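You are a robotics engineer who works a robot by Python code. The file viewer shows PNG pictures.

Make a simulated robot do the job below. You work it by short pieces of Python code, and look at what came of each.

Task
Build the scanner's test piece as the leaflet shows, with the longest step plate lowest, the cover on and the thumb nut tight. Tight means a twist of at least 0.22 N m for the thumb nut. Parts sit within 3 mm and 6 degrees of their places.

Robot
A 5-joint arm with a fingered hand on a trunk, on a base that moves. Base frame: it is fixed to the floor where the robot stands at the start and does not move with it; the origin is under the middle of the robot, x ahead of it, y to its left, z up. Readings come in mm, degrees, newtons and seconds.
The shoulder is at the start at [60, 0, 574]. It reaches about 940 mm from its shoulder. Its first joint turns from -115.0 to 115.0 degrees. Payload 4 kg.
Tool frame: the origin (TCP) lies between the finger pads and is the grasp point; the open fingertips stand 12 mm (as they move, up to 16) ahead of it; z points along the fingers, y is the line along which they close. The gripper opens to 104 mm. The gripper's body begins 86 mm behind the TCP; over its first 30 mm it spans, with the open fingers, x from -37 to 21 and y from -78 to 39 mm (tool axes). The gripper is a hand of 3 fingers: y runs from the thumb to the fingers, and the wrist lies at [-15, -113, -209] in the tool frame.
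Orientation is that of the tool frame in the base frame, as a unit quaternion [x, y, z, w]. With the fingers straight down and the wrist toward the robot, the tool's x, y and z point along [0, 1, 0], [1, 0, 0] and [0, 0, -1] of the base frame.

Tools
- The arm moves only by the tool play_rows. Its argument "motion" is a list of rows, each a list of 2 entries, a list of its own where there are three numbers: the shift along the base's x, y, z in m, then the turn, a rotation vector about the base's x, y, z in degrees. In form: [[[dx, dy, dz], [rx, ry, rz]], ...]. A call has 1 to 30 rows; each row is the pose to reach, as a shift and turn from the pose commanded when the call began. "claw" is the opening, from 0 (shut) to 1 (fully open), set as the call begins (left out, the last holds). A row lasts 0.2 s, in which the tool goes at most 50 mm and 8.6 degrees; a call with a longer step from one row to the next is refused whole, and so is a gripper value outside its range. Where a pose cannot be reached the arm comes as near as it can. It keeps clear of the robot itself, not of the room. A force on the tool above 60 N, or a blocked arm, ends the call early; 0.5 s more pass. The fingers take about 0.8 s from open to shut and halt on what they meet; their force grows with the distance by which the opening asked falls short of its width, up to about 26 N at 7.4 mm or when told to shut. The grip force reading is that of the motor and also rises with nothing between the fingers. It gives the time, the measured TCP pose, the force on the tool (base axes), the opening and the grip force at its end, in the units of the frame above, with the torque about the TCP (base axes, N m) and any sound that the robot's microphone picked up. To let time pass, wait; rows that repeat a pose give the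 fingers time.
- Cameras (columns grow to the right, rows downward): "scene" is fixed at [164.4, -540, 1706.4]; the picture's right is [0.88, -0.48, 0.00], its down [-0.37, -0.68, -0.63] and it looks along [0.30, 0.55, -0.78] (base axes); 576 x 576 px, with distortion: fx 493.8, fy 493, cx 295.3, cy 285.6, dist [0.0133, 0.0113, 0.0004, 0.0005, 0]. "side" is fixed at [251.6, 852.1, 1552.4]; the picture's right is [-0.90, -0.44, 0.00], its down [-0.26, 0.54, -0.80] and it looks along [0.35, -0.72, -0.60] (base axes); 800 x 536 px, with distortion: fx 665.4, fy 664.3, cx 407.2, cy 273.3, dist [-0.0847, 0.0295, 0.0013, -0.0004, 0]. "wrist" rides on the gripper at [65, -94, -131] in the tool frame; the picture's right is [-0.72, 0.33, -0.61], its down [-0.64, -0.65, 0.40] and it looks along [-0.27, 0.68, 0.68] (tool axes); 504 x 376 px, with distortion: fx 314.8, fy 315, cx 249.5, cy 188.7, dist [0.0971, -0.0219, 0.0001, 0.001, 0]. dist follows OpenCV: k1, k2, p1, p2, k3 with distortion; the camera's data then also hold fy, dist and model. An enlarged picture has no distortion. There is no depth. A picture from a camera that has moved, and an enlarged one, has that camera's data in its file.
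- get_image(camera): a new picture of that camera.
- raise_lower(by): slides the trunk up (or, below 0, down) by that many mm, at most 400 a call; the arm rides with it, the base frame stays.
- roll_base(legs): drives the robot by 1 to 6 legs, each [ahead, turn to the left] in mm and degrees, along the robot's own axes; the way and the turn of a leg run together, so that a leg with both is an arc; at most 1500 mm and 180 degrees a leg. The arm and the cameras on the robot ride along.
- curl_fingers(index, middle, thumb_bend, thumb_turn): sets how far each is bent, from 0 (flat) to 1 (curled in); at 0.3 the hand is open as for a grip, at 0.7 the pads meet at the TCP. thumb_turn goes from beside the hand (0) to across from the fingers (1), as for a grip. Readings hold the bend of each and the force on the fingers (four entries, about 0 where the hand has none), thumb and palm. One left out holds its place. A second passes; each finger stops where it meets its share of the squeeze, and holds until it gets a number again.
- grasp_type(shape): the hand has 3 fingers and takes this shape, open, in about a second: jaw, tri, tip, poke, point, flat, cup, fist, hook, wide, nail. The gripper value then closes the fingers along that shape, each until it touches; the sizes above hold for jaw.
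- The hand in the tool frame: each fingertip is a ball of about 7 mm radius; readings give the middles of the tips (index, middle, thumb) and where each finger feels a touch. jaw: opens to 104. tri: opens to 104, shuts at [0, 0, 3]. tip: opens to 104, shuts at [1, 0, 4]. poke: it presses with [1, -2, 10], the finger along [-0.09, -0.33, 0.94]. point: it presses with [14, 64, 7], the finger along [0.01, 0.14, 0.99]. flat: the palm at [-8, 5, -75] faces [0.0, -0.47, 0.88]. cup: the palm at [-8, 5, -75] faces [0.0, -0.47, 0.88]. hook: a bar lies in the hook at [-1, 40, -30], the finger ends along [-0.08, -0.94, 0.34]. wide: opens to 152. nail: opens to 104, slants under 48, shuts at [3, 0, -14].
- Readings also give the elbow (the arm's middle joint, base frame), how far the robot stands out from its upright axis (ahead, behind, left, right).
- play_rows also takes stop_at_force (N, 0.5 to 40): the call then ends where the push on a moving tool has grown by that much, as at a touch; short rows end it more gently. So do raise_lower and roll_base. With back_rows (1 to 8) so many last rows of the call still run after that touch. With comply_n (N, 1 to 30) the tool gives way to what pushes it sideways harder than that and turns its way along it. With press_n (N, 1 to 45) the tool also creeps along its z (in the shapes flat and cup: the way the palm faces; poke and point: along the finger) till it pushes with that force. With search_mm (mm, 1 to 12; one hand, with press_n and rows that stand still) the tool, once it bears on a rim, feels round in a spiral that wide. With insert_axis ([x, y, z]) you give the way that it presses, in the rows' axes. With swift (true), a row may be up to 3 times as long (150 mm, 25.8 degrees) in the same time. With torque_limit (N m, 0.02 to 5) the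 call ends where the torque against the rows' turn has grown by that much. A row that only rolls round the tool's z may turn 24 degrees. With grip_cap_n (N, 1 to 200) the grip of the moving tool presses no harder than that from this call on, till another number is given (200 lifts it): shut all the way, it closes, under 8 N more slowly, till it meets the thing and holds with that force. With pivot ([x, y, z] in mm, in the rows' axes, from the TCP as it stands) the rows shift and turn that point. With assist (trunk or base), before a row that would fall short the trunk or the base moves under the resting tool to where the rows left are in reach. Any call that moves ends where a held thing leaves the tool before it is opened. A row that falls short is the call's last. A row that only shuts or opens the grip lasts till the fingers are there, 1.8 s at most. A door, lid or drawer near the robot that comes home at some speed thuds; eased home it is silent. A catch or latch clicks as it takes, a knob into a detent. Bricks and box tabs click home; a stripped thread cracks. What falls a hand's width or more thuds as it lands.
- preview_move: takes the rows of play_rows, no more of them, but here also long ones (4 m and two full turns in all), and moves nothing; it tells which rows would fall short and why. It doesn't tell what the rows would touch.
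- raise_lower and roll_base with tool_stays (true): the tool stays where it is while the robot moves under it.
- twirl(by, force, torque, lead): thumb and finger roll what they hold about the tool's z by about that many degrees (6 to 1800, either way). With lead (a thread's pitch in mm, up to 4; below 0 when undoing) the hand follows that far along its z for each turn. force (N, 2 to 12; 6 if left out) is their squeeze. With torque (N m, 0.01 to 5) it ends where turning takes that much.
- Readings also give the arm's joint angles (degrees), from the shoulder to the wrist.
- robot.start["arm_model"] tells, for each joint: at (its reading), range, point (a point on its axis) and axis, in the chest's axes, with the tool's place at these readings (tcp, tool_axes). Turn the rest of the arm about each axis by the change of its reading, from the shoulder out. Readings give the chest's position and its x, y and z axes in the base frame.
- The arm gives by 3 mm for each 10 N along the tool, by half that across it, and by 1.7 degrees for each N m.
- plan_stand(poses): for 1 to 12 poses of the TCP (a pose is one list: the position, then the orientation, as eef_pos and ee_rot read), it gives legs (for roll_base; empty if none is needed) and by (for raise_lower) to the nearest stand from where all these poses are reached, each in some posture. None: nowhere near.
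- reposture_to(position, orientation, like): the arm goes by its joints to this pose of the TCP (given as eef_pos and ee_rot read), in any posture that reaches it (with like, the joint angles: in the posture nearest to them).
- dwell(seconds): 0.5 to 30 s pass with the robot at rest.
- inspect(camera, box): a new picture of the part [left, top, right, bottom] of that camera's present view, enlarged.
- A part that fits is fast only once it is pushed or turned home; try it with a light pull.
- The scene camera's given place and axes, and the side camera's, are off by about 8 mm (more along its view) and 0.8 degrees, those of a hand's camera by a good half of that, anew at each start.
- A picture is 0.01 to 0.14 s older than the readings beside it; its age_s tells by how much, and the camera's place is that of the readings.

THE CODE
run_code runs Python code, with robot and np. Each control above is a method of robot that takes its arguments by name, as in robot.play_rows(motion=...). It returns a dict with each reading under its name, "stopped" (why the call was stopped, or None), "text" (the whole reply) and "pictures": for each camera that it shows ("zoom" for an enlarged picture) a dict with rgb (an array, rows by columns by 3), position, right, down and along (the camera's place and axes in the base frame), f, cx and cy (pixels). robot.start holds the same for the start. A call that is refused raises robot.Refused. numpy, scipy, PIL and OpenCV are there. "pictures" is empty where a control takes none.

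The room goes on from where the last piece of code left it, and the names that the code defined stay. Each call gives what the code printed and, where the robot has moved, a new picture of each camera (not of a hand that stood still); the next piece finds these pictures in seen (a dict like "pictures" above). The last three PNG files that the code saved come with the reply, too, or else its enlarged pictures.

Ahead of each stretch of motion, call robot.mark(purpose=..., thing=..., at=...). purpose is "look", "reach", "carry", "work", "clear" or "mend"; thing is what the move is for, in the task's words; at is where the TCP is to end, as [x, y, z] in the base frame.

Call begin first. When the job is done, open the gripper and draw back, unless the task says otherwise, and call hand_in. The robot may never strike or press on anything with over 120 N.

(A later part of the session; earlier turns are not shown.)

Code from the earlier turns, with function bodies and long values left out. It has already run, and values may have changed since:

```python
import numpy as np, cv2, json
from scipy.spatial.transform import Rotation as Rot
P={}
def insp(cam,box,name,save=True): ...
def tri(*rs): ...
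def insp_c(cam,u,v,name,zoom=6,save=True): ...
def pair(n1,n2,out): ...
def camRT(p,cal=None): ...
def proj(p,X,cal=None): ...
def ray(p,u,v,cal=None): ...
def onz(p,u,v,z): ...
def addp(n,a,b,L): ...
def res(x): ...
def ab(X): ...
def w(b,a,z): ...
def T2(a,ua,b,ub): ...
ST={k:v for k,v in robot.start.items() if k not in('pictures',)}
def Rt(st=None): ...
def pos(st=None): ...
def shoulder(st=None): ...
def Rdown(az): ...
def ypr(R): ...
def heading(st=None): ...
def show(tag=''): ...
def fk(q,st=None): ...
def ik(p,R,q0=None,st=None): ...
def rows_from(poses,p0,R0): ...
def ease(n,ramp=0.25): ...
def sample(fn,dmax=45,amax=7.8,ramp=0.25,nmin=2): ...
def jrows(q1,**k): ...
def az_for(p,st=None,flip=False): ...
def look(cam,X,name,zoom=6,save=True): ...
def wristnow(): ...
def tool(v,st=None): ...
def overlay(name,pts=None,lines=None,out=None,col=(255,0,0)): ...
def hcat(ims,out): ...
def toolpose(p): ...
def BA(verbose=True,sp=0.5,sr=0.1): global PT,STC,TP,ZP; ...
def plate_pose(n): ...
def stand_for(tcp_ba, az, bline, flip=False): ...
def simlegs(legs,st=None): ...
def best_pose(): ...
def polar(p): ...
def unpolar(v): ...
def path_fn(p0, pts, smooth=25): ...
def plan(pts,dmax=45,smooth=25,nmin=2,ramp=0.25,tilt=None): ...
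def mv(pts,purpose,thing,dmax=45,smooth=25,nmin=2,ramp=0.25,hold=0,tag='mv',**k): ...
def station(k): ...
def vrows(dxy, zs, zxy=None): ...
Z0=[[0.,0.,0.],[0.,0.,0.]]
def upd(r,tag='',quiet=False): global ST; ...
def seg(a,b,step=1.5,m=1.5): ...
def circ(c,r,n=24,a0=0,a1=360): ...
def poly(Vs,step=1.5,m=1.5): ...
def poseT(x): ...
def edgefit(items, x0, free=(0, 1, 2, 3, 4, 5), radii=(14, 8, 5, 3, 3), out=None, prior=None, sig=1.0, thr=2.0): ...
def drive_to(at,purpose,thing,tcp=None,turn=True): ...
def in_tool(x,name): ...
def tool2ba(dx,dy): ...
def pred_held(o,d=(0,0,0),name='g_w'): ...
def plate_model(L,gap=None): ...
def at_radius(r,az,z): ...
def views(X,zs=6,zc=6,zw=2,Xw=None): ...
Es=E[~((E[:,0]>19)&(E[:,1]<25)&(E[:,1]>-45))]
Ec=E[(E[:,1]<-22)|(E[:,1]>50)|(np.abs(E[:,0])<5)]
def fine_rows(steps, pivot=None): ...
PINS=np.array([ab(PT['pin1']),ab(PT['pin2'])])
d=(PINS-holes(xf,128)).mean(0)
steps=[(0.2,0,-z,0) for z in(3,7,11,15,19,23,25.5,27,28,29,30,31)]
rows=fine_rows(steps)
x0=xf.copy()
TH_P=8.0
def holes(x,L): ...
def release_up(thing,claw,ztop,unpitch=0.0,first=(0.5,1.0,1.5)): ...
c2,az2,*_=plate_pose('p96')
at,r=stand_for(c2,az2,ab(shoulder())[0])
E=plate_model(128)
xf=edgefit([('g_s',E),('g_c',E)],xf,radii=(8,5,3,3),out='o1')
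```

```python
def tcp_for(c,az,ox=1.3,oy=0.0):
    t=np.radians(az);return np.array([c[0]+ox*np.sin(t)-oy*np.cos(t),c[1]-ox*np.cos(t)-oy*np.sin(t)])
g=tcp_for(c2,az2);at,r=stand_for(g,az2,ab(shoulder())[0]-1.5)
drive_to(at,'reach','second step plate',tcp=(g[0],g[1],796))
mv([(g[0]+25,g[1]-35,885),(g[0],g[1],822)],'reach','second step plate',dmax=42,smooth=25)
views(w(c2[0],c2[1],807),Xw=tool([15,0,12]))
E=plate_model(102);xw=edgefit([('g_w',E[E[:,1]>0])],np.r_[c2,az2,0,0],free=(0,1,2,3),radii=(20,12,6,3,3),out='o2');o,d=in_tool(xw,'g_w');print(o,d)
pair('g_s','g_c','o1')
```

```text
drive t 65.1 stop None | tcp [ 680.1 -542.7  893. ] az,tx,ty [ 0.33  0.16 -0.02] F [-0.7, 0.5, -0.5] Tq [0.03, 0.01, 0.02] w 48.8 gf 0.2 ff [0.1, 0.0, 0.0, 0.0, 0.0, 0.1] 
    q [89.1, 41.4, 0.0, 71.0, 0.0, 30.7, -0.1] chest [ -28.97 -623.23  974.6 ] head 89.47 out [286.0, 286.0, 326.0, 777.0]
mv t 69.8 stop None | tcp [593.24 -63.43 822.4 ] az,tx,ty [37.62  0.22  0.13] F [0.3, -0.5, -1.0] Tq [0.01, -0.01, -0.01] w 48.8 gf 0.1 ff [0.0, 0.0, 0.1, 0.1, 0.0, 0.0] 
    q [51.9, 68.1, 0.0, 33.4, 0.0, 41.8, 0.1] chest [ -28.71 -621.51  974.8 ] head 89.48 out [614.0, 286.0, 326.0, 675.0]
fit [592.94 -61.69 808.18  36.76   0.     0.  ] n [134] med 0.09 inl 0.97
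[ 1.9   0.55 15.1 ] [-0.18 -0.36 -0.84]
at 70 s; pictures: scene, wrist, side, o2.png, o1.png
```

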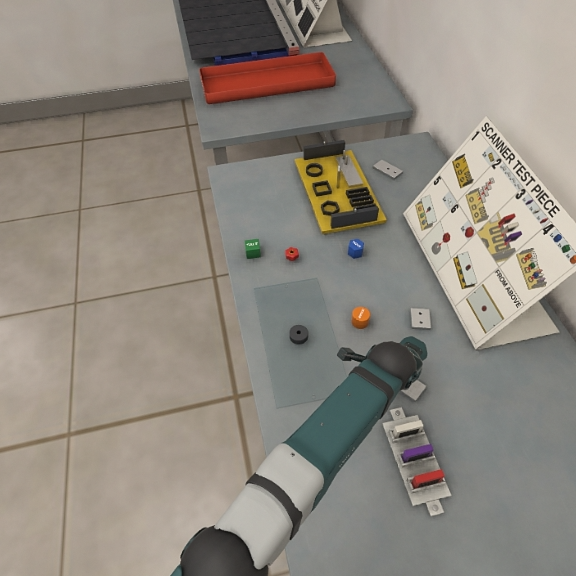

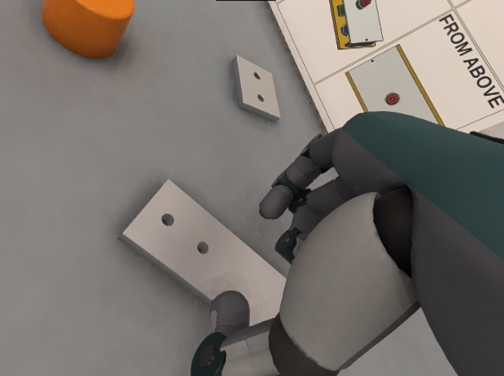

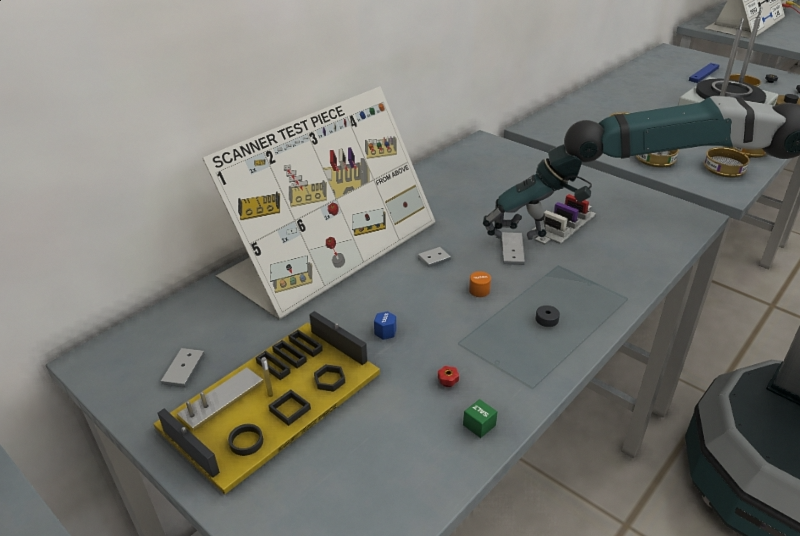

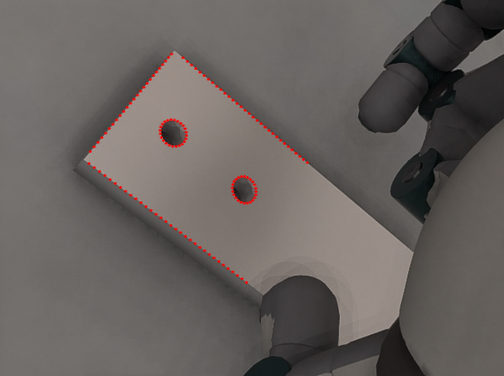

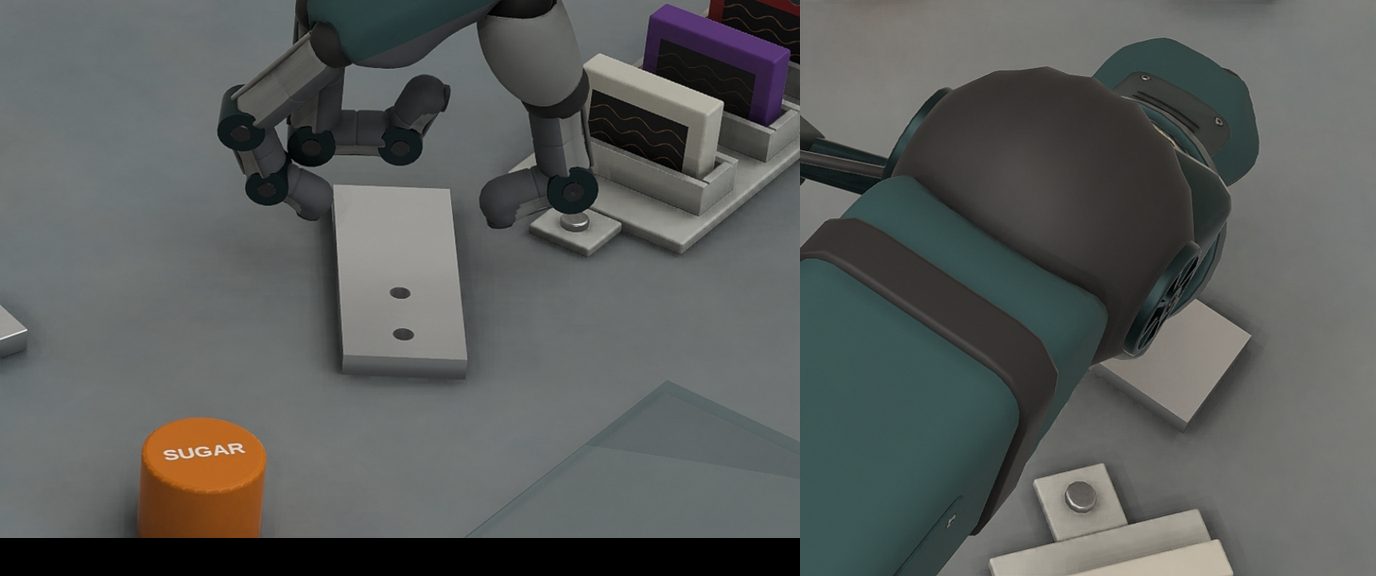

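```python
def nail_pick(thing,o,ox=1.3,press=4,cap=5.5):
    p0=ab(best_pose()[0]);dxy=tool2ba(o[0]-ox,o[1]+0.3)
    ztouch=p0[2]-(o[2]+8.0+5.0)      # the part's top is o[2] ahead; the nails stand 5 mm behind the TCP
    n=max(3,int((p0[2]-ztouch-4)/6));zs=list(p0[2]+(ztouch+3-p0[2])*ease(n,0.4))+[ztouch+1.7,ztouch+0.6,ztouch-0.4,ztouch-1.4,ztouch-2.4]
    rows=fine_rows([(dxy[0]*min(1,(i+1)/2),dxy[1]*min(1,(i+1)/2),z-p0[2],0) for i,z in enumerate(zs)])
    robot.mark(purpose='reach',thing=thing,at=[float(v) for v in w(p0[0]+dxy[0],p0[1]+dxy[1],ztouch)])
    upd(robot.play_rows(motion=rows,stop_at_force=3.0),'down');print(ztouch,ST['fingertips'],ST.get('touch'))
    if abs(pos()[2]-ztouch)>3.5: print('UNEXPECTED');return False
    upd(robot.play_rows(motion=[Z0]*2,press_n=press),'press');print(ST['fingertips'],ST.get('touch'))
    upd(robot.play_rows(motion=[Z0]*4,claw=0.0,grip_cap_n=cap,press_n=press),'close');print(ST['fingertips'],ST.get('touch'))
    return True
nail_pick('second step plate',o)
views(tool([0,0,-10]),Xw=tool([10,0,-5]))
xw=edgefit([('g_w',E[E[:,1]>10])],pred_held([1.3,0,-15]),radii=(14,8,5,3,3),out='o2');print(in_tool(xw,'g_w'));hcat([P['g_s']['rgb']],'o1')
```

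```text
down t 72.7 stop stopped in row 9: the force on the tool changed by as much as was asked; the commanded pose now lies on the row's line, as far along as the tool got | tcp [594.66 -62.53 794.  ] az,tx,ty [37.62  0.22  0.13] F [1.1, 0.3, 0.9] Tq [-0.03, 0.0, 0.01] w 47.2 gf 0.1 ff [0.5, 0.1, 0.0, 0.1, 0.4, 0.1] 
    q [51.8, 70.1, 0.0, 34.0, 0.0, 39.1, 0.2] chest [ -28.81 -621.53  974.7 ] head 89.48 out [615.0, 286.0, 326.0, 675.0]
794.7381736633603 [[0.9, 30.9, -13.9], [-9.3, -2.4, -48.2], [1.3, -32.5, -13.8]] [[3.8, 28.1, -6.3], None, [-1.2, -27.6, -6.2]]
press t 73.5 stop None | tcp [592.22 -63.08 794.2 ] az,tx,ty [37.62  0.22  0.13] F [-0.8, 1.0, 2.5] Tq [-0.05, 0.09, -0.02] w 48.0 gf 0.2 ff [0.4, 0.1, 0.0, 0.0, 3.1, 0.1] 
    q [51.9, 69.8, 0.0, 34.6, 0.0, 38.9, 0.1] chest [ -29.   -621.58  974.8 ] head 89.49 out [614.0, 286.0, 326.0, 675.0]
[[0.9, 30.9, -13.9], [-9.3, -2.4, -48.2], [1.3, -32.5, -13.8]] [[4.3, 27.7, -6.3], None, [-3.7, -27.0, -6.2]]
close t 74.8 stop None | tcp [593.45 -64.2  791.4 ] az,tx,ty [37.46  0.16  0.03] F [1.4, 0.0, 2.2] Tq [0.03, -0.07, -0.01] w 36.9 gf 5.9 ff [6.7, 0.1, 0.0, 0.0, 4.4, 0.1] 
    q [51.9, 69.8, 0.0, 34.8, 0.0, 38.5, 0.1] chest [ -28.88 -621.66  974.7 ] head 89.48 out [612.0, 286.0, 326.0, 673.0]
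[[1.7, 24.0, -14.8], [-9.1, -3.1, -52.2], [1.5, -26.4, -14.9]] [[3.5, 20.5, -11.9], None, [0.6, -19.9, -14.2]]
fit [592.17 -63.6  807.6   36.78  -0.03   0.15] n [122] med 0.11 inl 0.96
(array([  2.6 ,  -0.73, -14.97]), array([-0.22,  0.07, -0.77]))
at 75 s; pictures: scene, wrist, side, o2.png, o1.png
```

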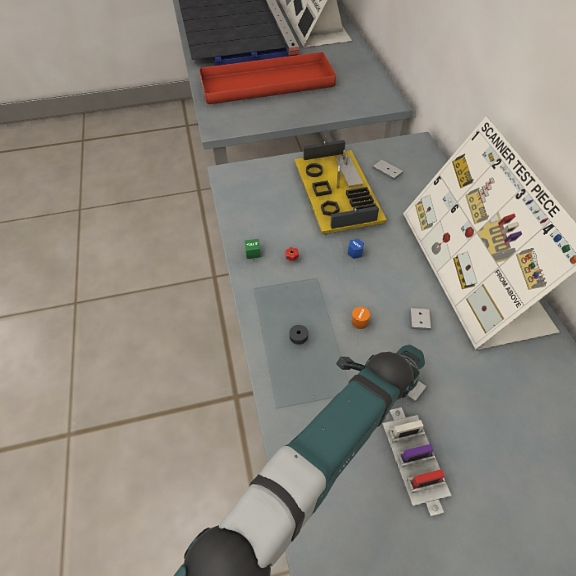

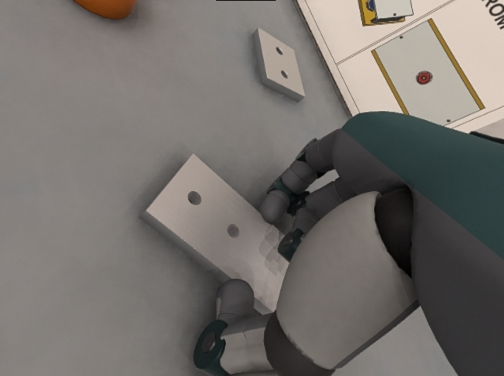

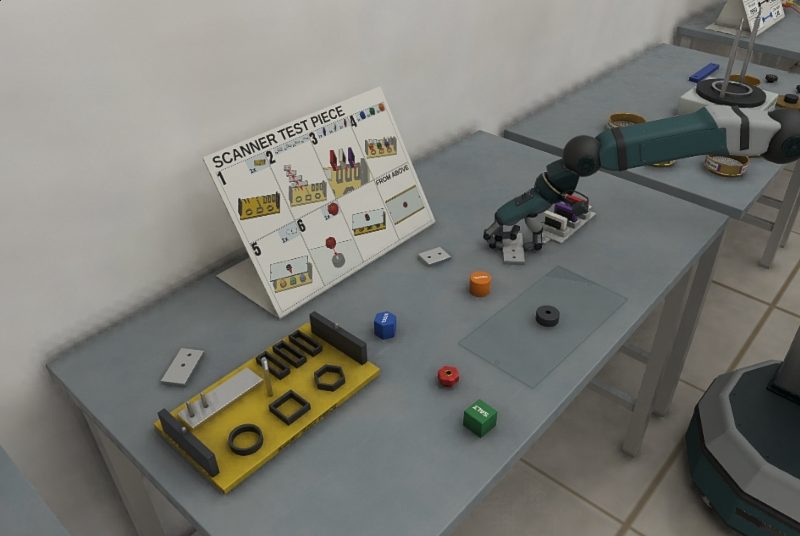

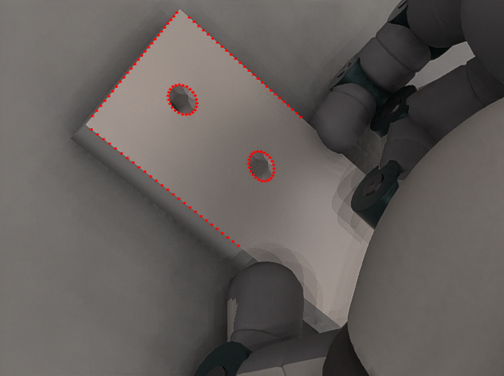

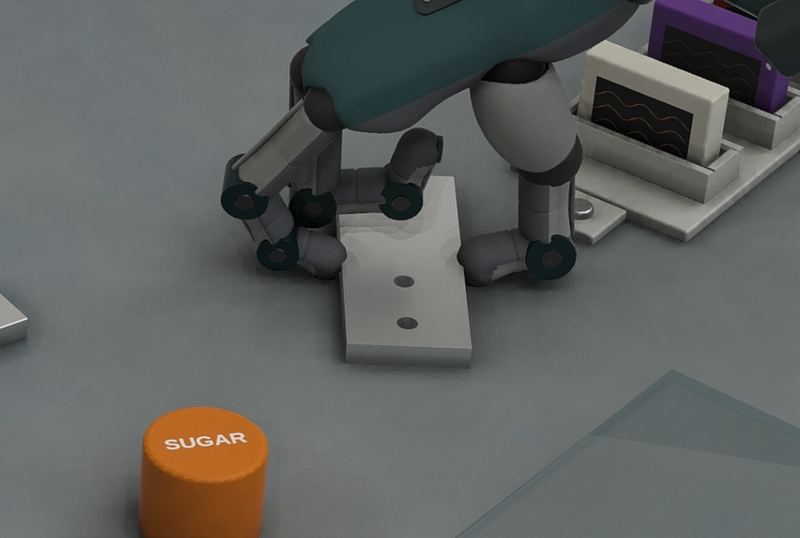

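```python
robot.mark(purpose='carry',thing='second step plate',at=[float(v) for v in pos()+[0,0,60]])
upd(robot.play_rows(motion=fine_rows([(0,0,z,0) for z in(1.5,4.5,9,15,22,30,38,46,53,58,60)])),'lift');print(ST['fingertips'],ST.get('touch'))
views(tool([0,0,-10]),Xw=tool([10,0,-5]))
xw=edgefit([('g_w',E[E[:,1]>10])],pred_held([2.6,-0.7,-13]),radii=(14,8,5,3,3),out='o2');print(in_tool(xw,'g_w'));hcat([P['g_s']['rgb']],'o1')
```

```text
lift t 77.2 stop None | tcp [592.79 -63.65 850.9 ] az,tx,ty [37.46  0.32  0.06] F [0.2, -0.4, 0.0] Tq [-0.01, 0.01, 0.0] w 35.2 gf 5.9 ff [4.3, 0.1, 0.1, 0.0, 4.3, 0.0] 
    q [51.8, 67.1, 0.0, 30.8, 0.0, 45.4, 0.2] chest [ -28.64 -621.38  974.8 ] head 89.48 out [611.0, 286.0, 326.0, 672.0]
[[2.1, 24.9, -13.6], [-9.3, -3.4, -57.5], [1.5, -26.4, -14.9]] [[1.6, 20.2, -13.7], None, [0.6, -19.7, -15.1]]
fit [592.18 -62.4  863.64  36.3   -0.08  -0.02] n [122] med 0.15 inl 0.91
(array([  2.44,  -0.25, -12.84]), array([-0.37, -0.43, -1.28]))
at 77 s; pictures: scene, wrist, side, o2.png, o1.png
```

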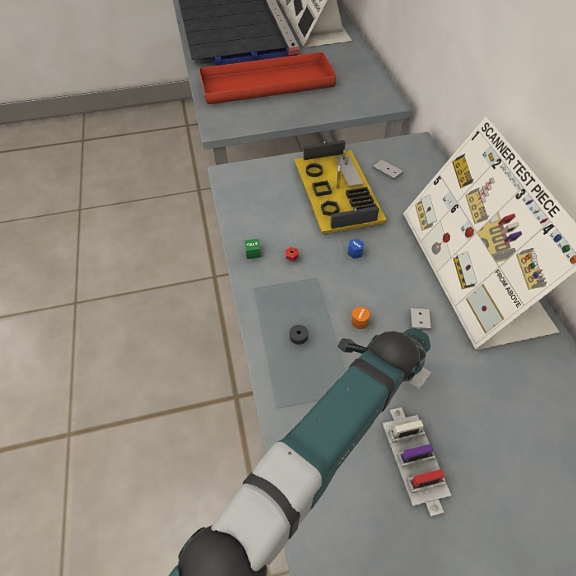

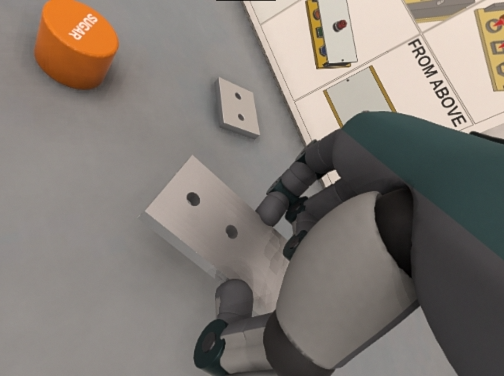

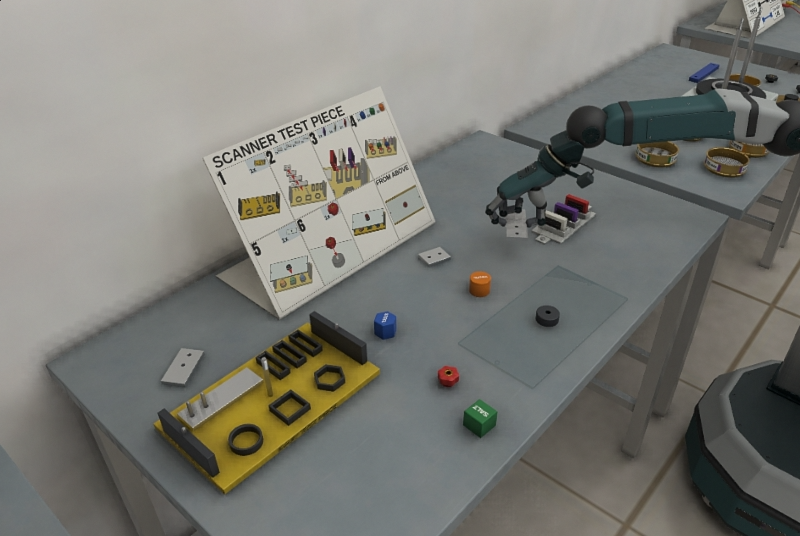

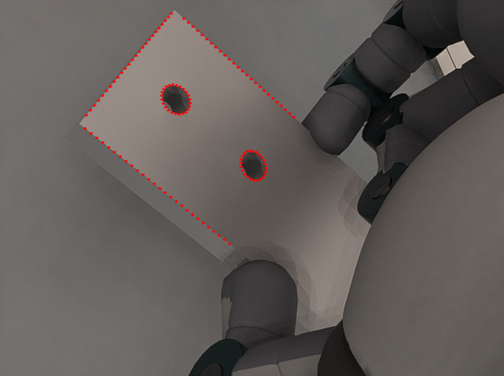

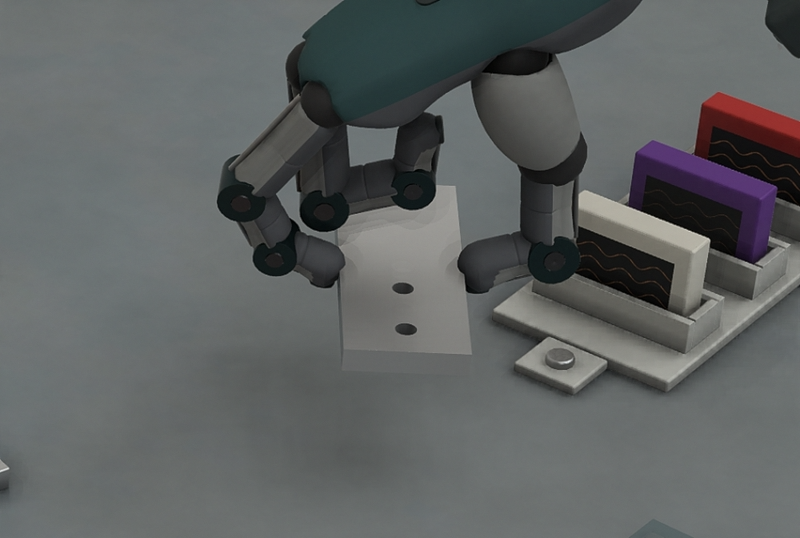

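```python
o,d=in_tool(xw,'g_w');L=102
azp=0.0-d[2];tgt=tcp_for((685.8,621.2+13-L/2),azp,o[0],o[1]);bl=ab(shoulder())[0]+5
at,r=stand_for(tgt,azp,bl);print(tgt,azp,at,r)
mv([at_radius(r,7,893)],'carry','second step plate',dmax=30,ramp=0.35);print(ST['fingertips'],ST.get('touch'))
if ST['stopped'] is None and ST['width']>32.5:
    drive_to(at,'carry','second step plate');print(ST['fingertips'],ST.get('touch'))
views(tool([0,0,-10]),Xw=tool([15,0,-5]))
E=plate_model(L,(-20,20))
xw=edgefit([('g_w',E[E[:,1]>10])],pred_held(o,d),radii=(20,14,8,5,3,3),out='o2');print(in_tool(xw,'g_w'))
def fit_fixed(L,x0,out='o1',radii=(14,8,5,3,3),**k):
    E=plate_model(L,(-20,20));Es=E[~((E[:,0]>19)&(E[:,1]<25)&(E[:,1]>-45))]
    return edgefit([('g_s',Es),('g_c',E)],x0,radii=radii,out=out,**k)
xf=fit_fixed(L,xw+[0,0,1,0,0,0]);print(holes(xf,L))
```

```text
[686.1  580.77] 1.2831867396378447 489.8161601647083 709.7126736340349
mv t 81.9 stop None | tcp [ 673.91 -458.32  894.  ] az,tx,ty [7. 0. 0.] F [-0.9, -1.1, -1.5] Tq [-0.03, 0.0, 0.02] w 35.2 gf 6.0 ff [4.4, 0.0, 0.1, 0.0, 4.4, 0.1] 
    q [82.4, 41.9, 0.0, 70.3, 0.0, 30.9, 0.1] chest [ -28.78 -621.63  974.8 ] head 89.48 out [286.0, 286.0, 326.0, 766.0]
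[[2.1, 24.9, -13.6], [-9.0, -2.8, -57.9], [0.9, -26.0, -14.9]] [[2.1, 20.2, -14.4], None, [1.2, -20.7, -13.9]]
drive t 87.7 stop None | tcp [670.92 662.24 893.1 ] az,tx,ty [ 8.14  0.16 -0.01] F [0.2, 0.3, -0.9] Tq [0.0, -0.01, 0.02] w 35.3 gf 5.1 ff [5.5, 0.0, 0.1, 0.1, 5.5, 0.0] 
    q [82.4, 41.9, 0.0, 70.2, 0.0, 31.0, 0.0] chest [-28.43 485.33 974.2 ] head 90.58 out [286.0, 286.0, 326.0, 766.0]
[[2.1, 23.6, -14.3], [-9.0, -2.8, -57.9], [1.7, -26.0, -15.5]] [[0.9, 20.2, -12.7], None, [0.4, -20.1, -12.8]]
fit [672.07 663.8  906.36   7.31  -0.2   -1.12] n [111] med 0.1 inl 0.88
(array([  2.53,  -0.44, -12.99]), array([-0.32, -1.17, -0.9 ]))
fit [670.78 664.06 907.57   7.23  -0.48  -0.92] n [150, 146] med 0.34 inl 0.94
[[666.14 701.71 899.25]
 [669.16 677.9  899.45]]
at 88 s; pictures: scene, wrist, side, o2.png, o1.png
```

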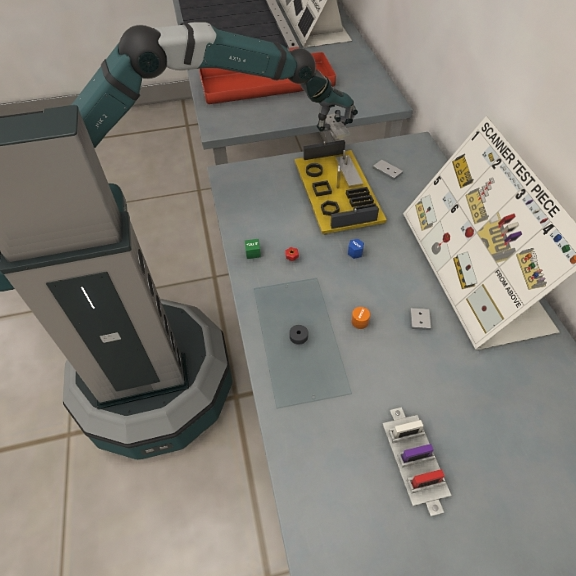

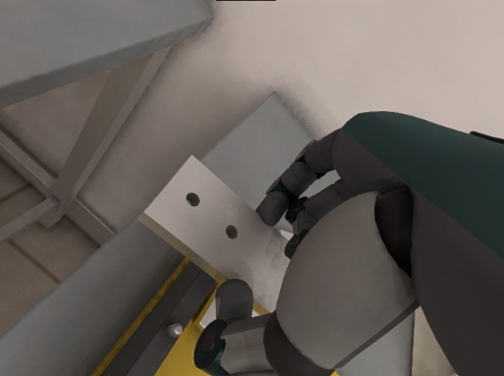

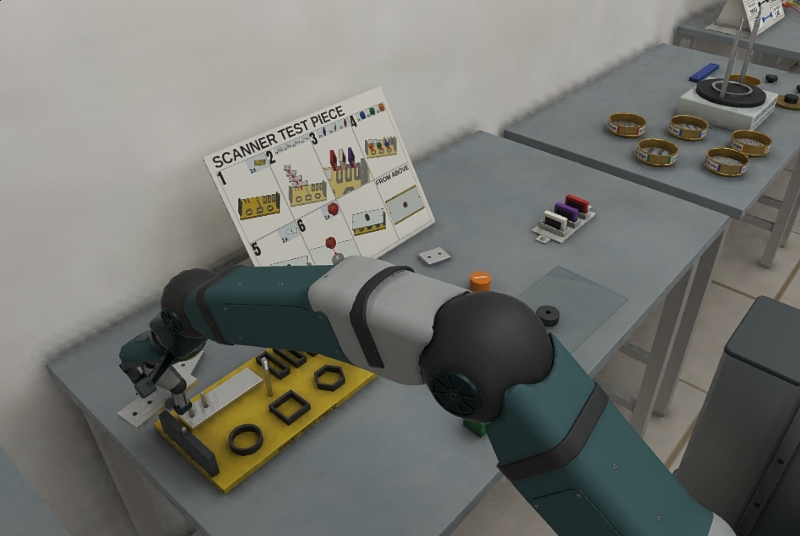

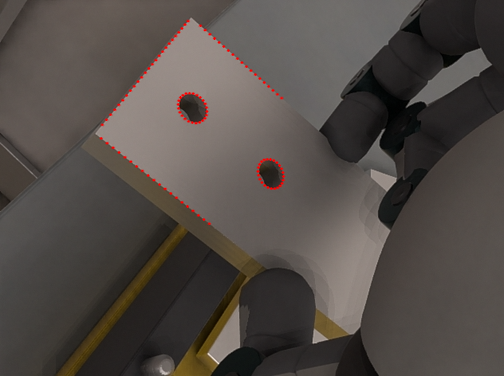

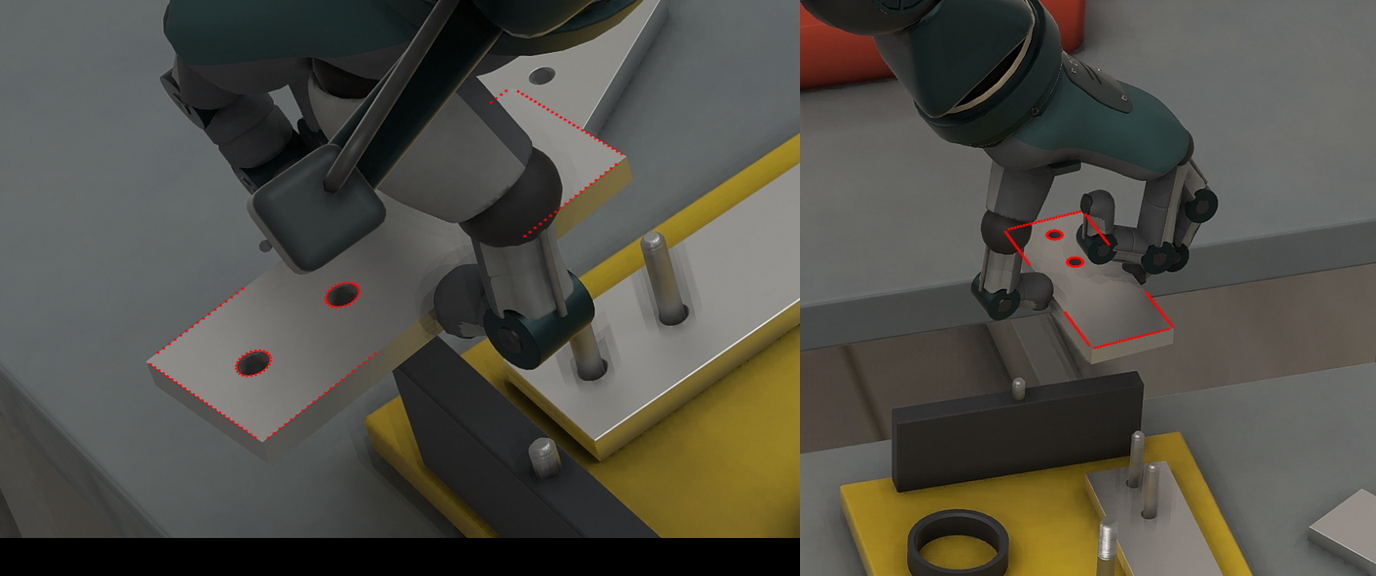

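```python
PINS=np.array([[685.9,621.2,849.6],[685.85,597.1,849.6]])
def over_pins(thing,L,xf,gap=4.0,n=8):
    H=holes(xf,L);d=(PINS-H).mean(0);pt=-xf[5]
    fs=ease(n,0.4);steps=[(d[0]*min(1,f*1.12),d[1]*min(1,f*1.12),(d[2]+gap)*f**1.3,pt*f) for f in fs]
    rows=fine_rows(steps,w(*H.mean(0)))
    robot.mark(purpose='carry',thing=thing,at=[float(v) for v in pos()+np.array(rows[-1][0])*1000])
    upd(robot.play_rows(motion=rows),'over');print(ST['fingertips'],ST.get('touch'))
    views(tool([5,0,-5]),Xw=tool([15,0,-5]))
    dyaw=rows[-1][1][2];x0=np.r_[685.9,621.2+13-L/2,849.6+gap+8,xf[3]+dyaw,xf[4],0]
    x=fit_fixed(L,x0);print(holes(x,L)-PINS);return x
xf=over_pins('second step plate',L,xf)
```

```text
over t 90.4 stop None | tcp [685.83 580.1  847.4 ] az,tx,ty [1.54 1.15 0.03] F [0.0, 0.2, -1.7] Tq [-0.02, 0.02, 0.02] w 35.3 gf 5.2 ff [5.4, 0.1, 0.0, 0.0, 5.2, 0.0] 
    q [89.0, 46.3, 0.0, 69.8, 0.0, 28.0, 0.1] chest [-28.45 485.01 974.2 ] head 90.56 out [286.0, 286.0, 326.0, 781.0]
[[2.1, 23.6, -14.3], [-9.0, -2.8, -57.9], [1.7, -26.0, -15.5]] [[0.6, 20.3, -12.8], None, [0.8, -20.6, -13.2]]
fit [685.28 582.91 861.53   0.56  -0.43   0.02] n [154, 138] med 0.3 inl 0.94
[[-1.   -0.35  3.64]
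 [-0.71 -0.25  3.82]]
at 90 s; pictures: scene, wrist, side, o1.png
```

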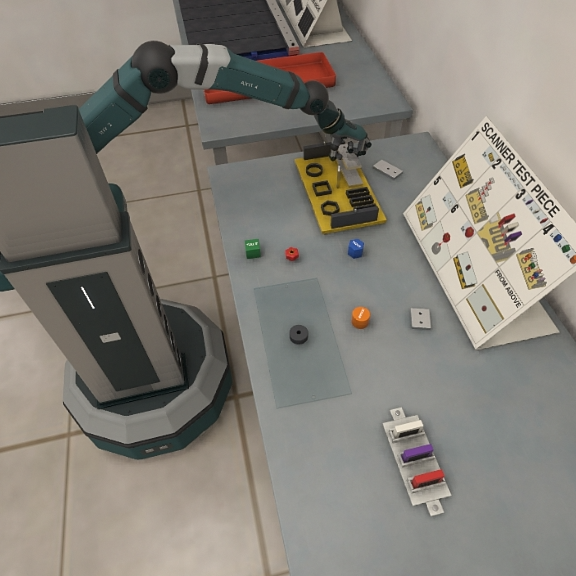

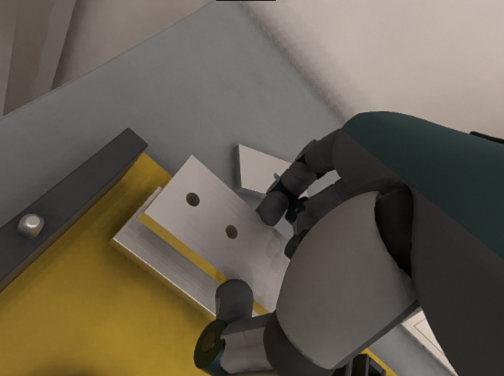

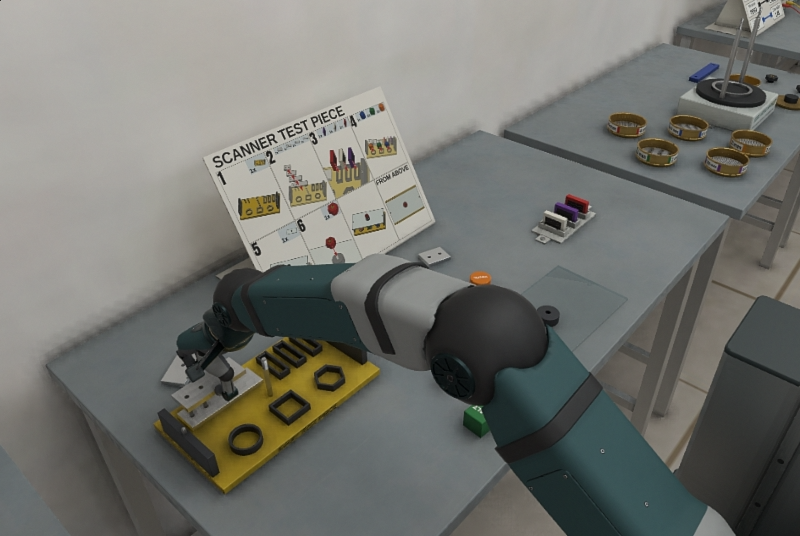

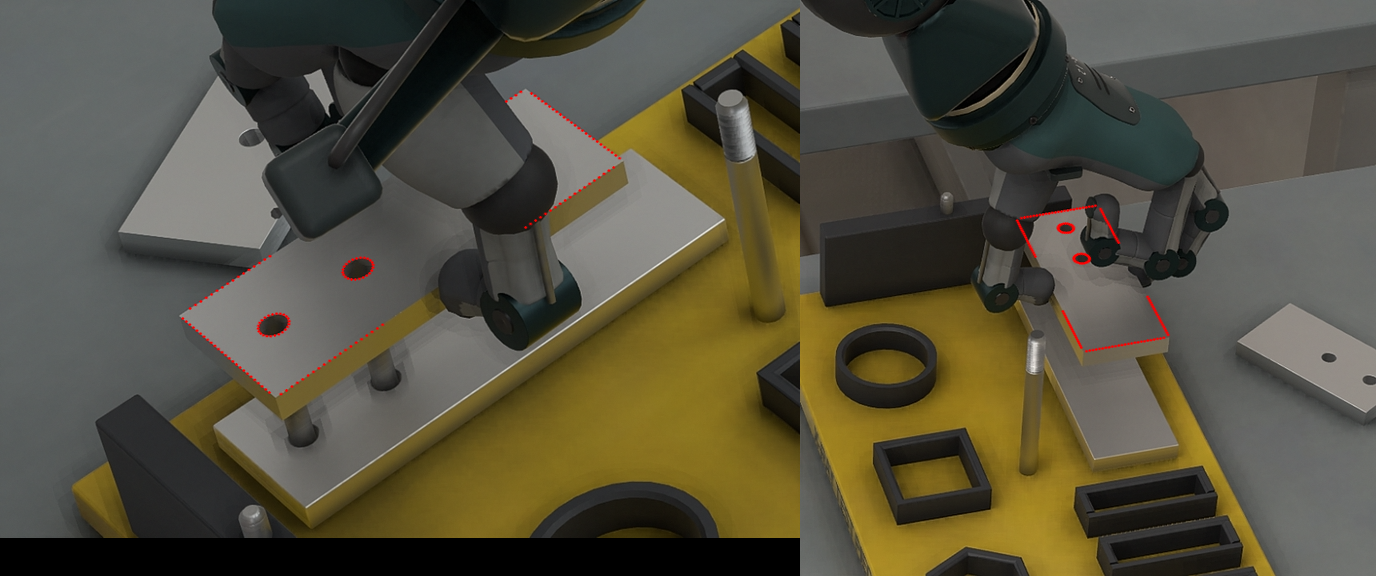

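```python
def seat_plate(thing,L,xf,ztop_below,extra=2.0):
    H=holes(xf,L);d=(PINS-H).mean(0);tot=H[:,2].mean()-ztop_below;g=-d[2]
    zs=[0.5,g-1.5,g,g+1.5,g+3,g+5.5,g+9];z=zs[-1]
    while z<tot-6: z+=min(4.2,tot-3-z);zs.append(z)
    zs+=[z for z in(tot-1.5,tot-0.4,tot+0.7,tot+extra) if z>zs[-1]]
    rows=fine_rows([(d[0],d[1],-z,0) for z in zs]);z0=pos()[2]
    robot.mark(purpose='carry',thing=thing,at=[float(v) for v in pos()+[0,0,-tot]])
    upd(robot.play_rows(motion=rows,stop_at_force=3),'seat');print(tot,z0-pos()[2],ST['fingertips'],ST.get('touch'))
    views(tool([5,0,-5]),Xw=tool([15,0,-5]))
    x0=xf+[d[0],d[1],pos()[2]-z0,0,0,0];x=fit_fixed(L,x0);print(holes(x,L)-PINS);return x
xf=seat_plate('second step plate',L,xf,821.7)
```

```text
seat t 93.5 stop None | tcp [687.1  581.16 816.3 ] az,tx,ty [1.64 0.91 0.14] F [-1.0, 1.5, 0.5] Tq [-0.02, -0.01, -0.03] w 35.5 gf 5.0 ff [5.8, 0.0, 0.0, 0.0, 6.4, 0.1] 
    q [88.9, 48.9, 0.0, 70.7, 0.0, 24.4, 0.1] chest [-28.57 485.09 974.2 ] head 90.56 out [286.0, 286.0, 326.0, 783.0]
31.633835924050118 31.100000000000023 [[2.1, 23.6, -14.3], [-9.0, -2.8, -57.9], [1.7, -26.0, -15.5]] [[0.8, 19.6, -12.8], None, [1.1, -19.7, -12.6]]
fit [686.39 583.64 829.88   0.4   -0.09  -0.19] n [140, 145] med 0.28 inl 0.89
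[[  0.25   0.43 -27.78]
 [  0.47   0.53 -27.74]]
at 94 s; pictures: scene, wrist, side, o1.png
```

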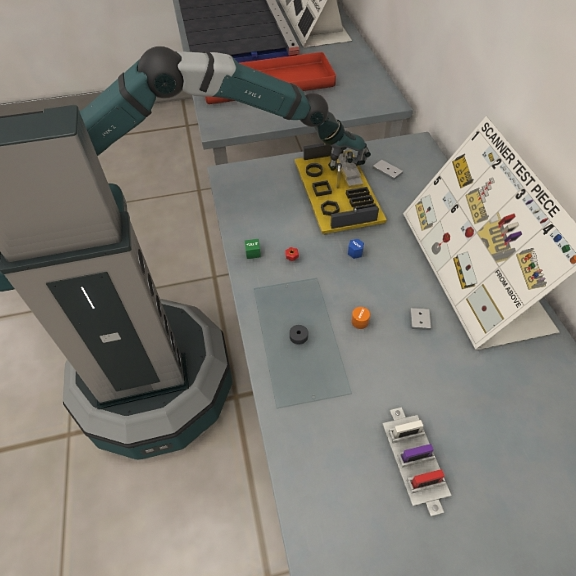

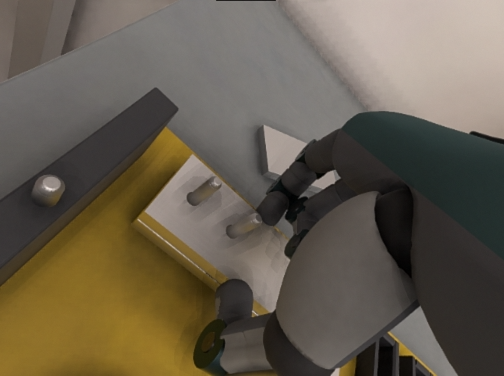

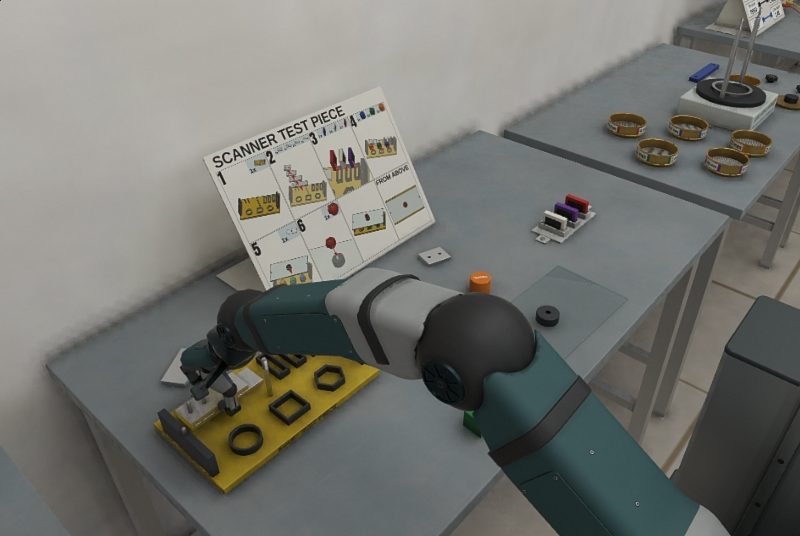

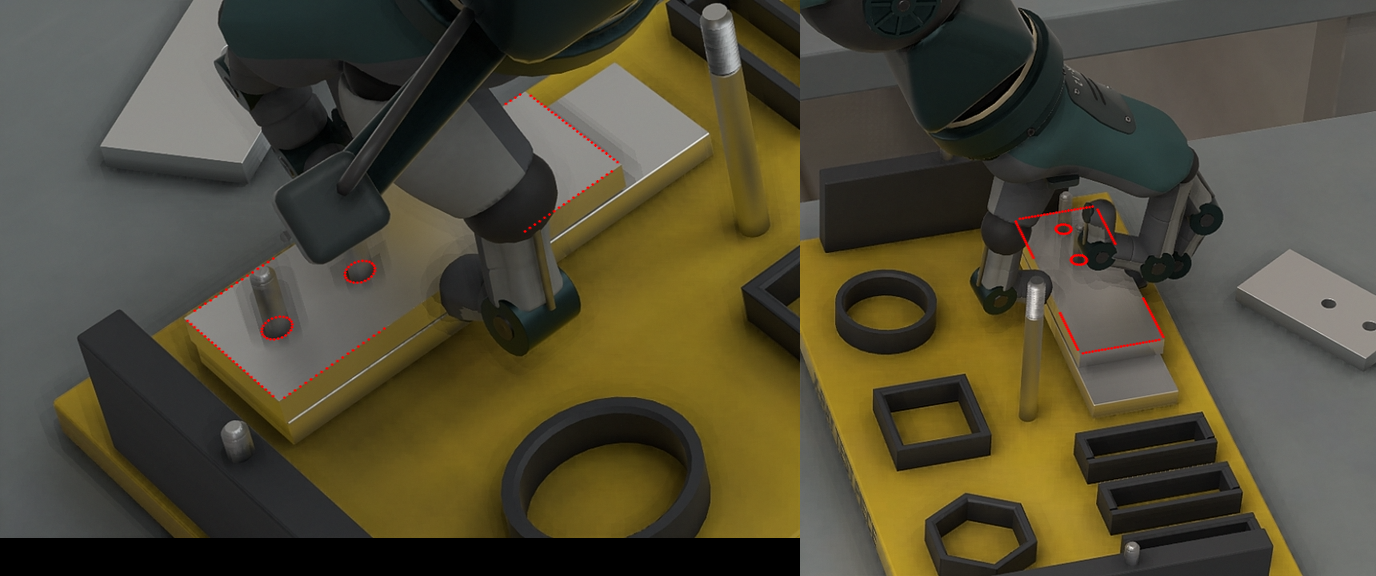

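```python
def release_path(thing,claw,pts,first=(0.5,1.0,1.5),dmax=45,smooth=20,ramp=0.25):
    # opens, rises a hair, then follows the path; any pitch of the hand is taken out on the way
    p0,R0=best_pose();ps=[(p0+[0,0,z],R0) for z in first];fn=path_fn(ps[-1][0],[w(*p) for p in pts],smooth)
    D=Rot.from_matrix(fn(0)[1].T@R0).as_rotvec()
    def f2(s):
        p,R=fn(s);return p,R@Rot.from_rotvec(D*max(0,1-2.5*s)).as_matrix()
    ps+=sample(f2,dmax=dmax,ramp=ramp)[1:]
    robot.mark(purpose='clear',thing=thing,at=[float(v) for v in w(*pts[-1])])
    return upd(robot.play_rows(motion=rows_from(ps,p0,R0),claw=claw),'clear')
p0=ab(pos())
release_path('second step plate',0.46,[(p0[0],p0[1],900),at_radius(460,0,905)])
c3,az3,*_=plate_pose('p72');az3+=180;print(c3,az3)
g3=tcp_for(c3,az3);t=np.radians(az3);u=np.array([np.cos(t),np.sin(t)]);n_=np.array([-np.sin(t),np.cos(t)])
S3=g3-788*u-15.06*n_;C3=S3-60*u;print(S3,C3)
cur=ab(ST['chest position'])[:2];h=np.radians(heading());A_=np.array([[np.cos(h),u[0]],[np.sin(h),u[1]]]);l=np.linalg.solve(A_,C3-cur)
legs=[[float(l[0]),0.],[0.,float(az3-heading())],[float(l[1]),0.]];print(legs,simlegs(legs))
views(w(686,590,830));xf=fit_fixed(102,xf);print(holes(xf,102)-PINS)
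```

```text
clear t 97.2 stop None | tcp [429.38 560.73 903.  ] az,tx,ty [-0.18 -0.16  0.02] F [0.2, 0.8, 0.5] Tq [0.0, 0.02, -0.04] w 47.6 gf 0.0 ff [0.0, 0.1, 0.0, 0.1, 0.0, 0.0] 
    q [90.6, 2.2, 0.0, 127.8, 0.0, 12.9, 0.1] chest [-28.55 484.99 974.2 ] head 90.56 out [286.0, 286.0, 326.0, 530.0]
[799.47 565.03 807.24] 32.188254169816275
[141.3  131.41] [90.52 99.45]
[[-457.6673442590326, 0.0], [0.0, -58.3761047293153], [135.3599137002255, 0.0]] (array([90.52, 99.45]), np.float64(32.188254169816275))
fit [686.38 583.64 830.     0.47   0.01  -0.17] n [145, 174] med 0.22 inl 0.94
[[  0.2    0.44 -27.6 ]
 [  0.44   0.54 -27.6 ]]
at 97 s; pictures: scene, wrist, side, o1.png
```

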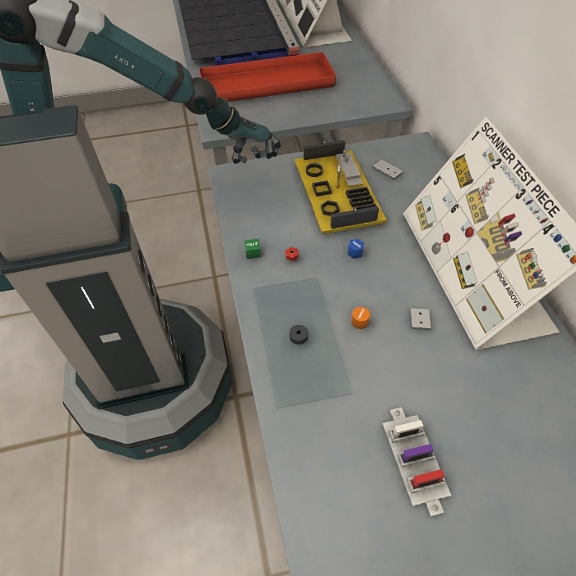

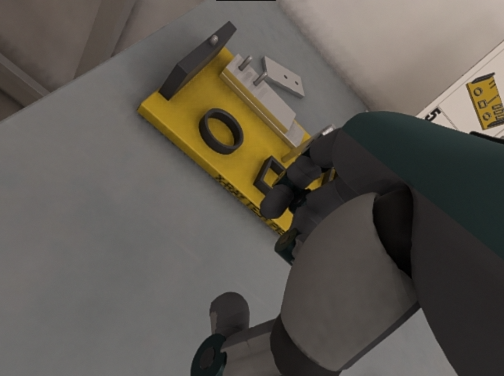

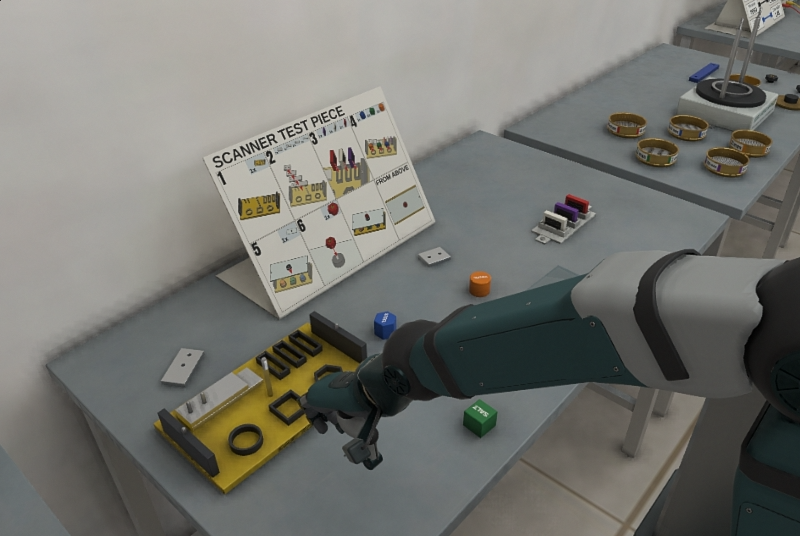

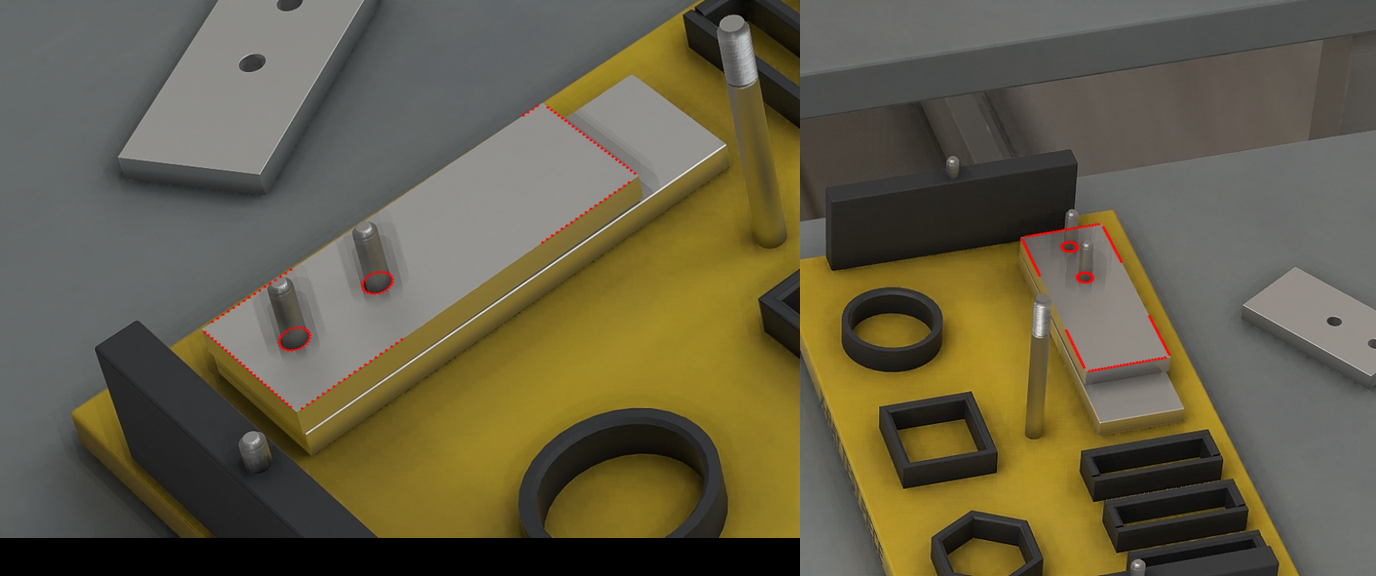

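```python
robot.mark(purpose='reach',thing='third step plate',at=[float(v) for v in pos()+[0,0,80]])
upd(robot.raise_lower(by=80),'up')
robot.mark(purpose='reach',thing='third step plate',at=[float(v) for v in w(g3[0],g3[1],796)])
upd(robot.roll_base(legs=legs),'drive')
print(az_for(w(g3[0],g3[1],800)),polar(w(g3[0],g3[1],800)))
```

```text
up t 98.7 stop None | tcp [430.08 560.82 982.2 ] az,tx,ty [-0.18 -0.07  0.09] F [0.6, 0.9, -0.4] Tq [0.0, -0.02, -0.01] w 47.6 gf 0.1 ff [0.1, 0.1, 0.0, 0.1, 0.0, 0.0] 
    q [90.6, 2.3, 0.0, 127.7, 0.0, 13.0, 0.1] chest [ -29.24  485.63 1053.  ] head 90.56 out [286.0, 286.0, 326.0, 530.0]
drive t 105.0 stop None | tcp [ 398.54 -254.14  981.7 ] az,tx,ty [-57.83  -0.02   0.11] F [-1.5, 0.0, -0.2] Tq [0.01, -0.03, 0.03] w 47.6 gf 0.1 ff [0.1, 0.0, 0.0, 0.0, 0.0, 0.1] 
    q [90.7, 2.3, 0.0, 127.7, 0.0, 13.0, 0.1] chest [  89.41   93.9  1052.4 ] head 32.94 out [286.0, 286.0, 326.0, 530.0]
32.428145276073764 [792.12   0.58 800.  ]
at 105 s; pictures: scene, wrist, side
```

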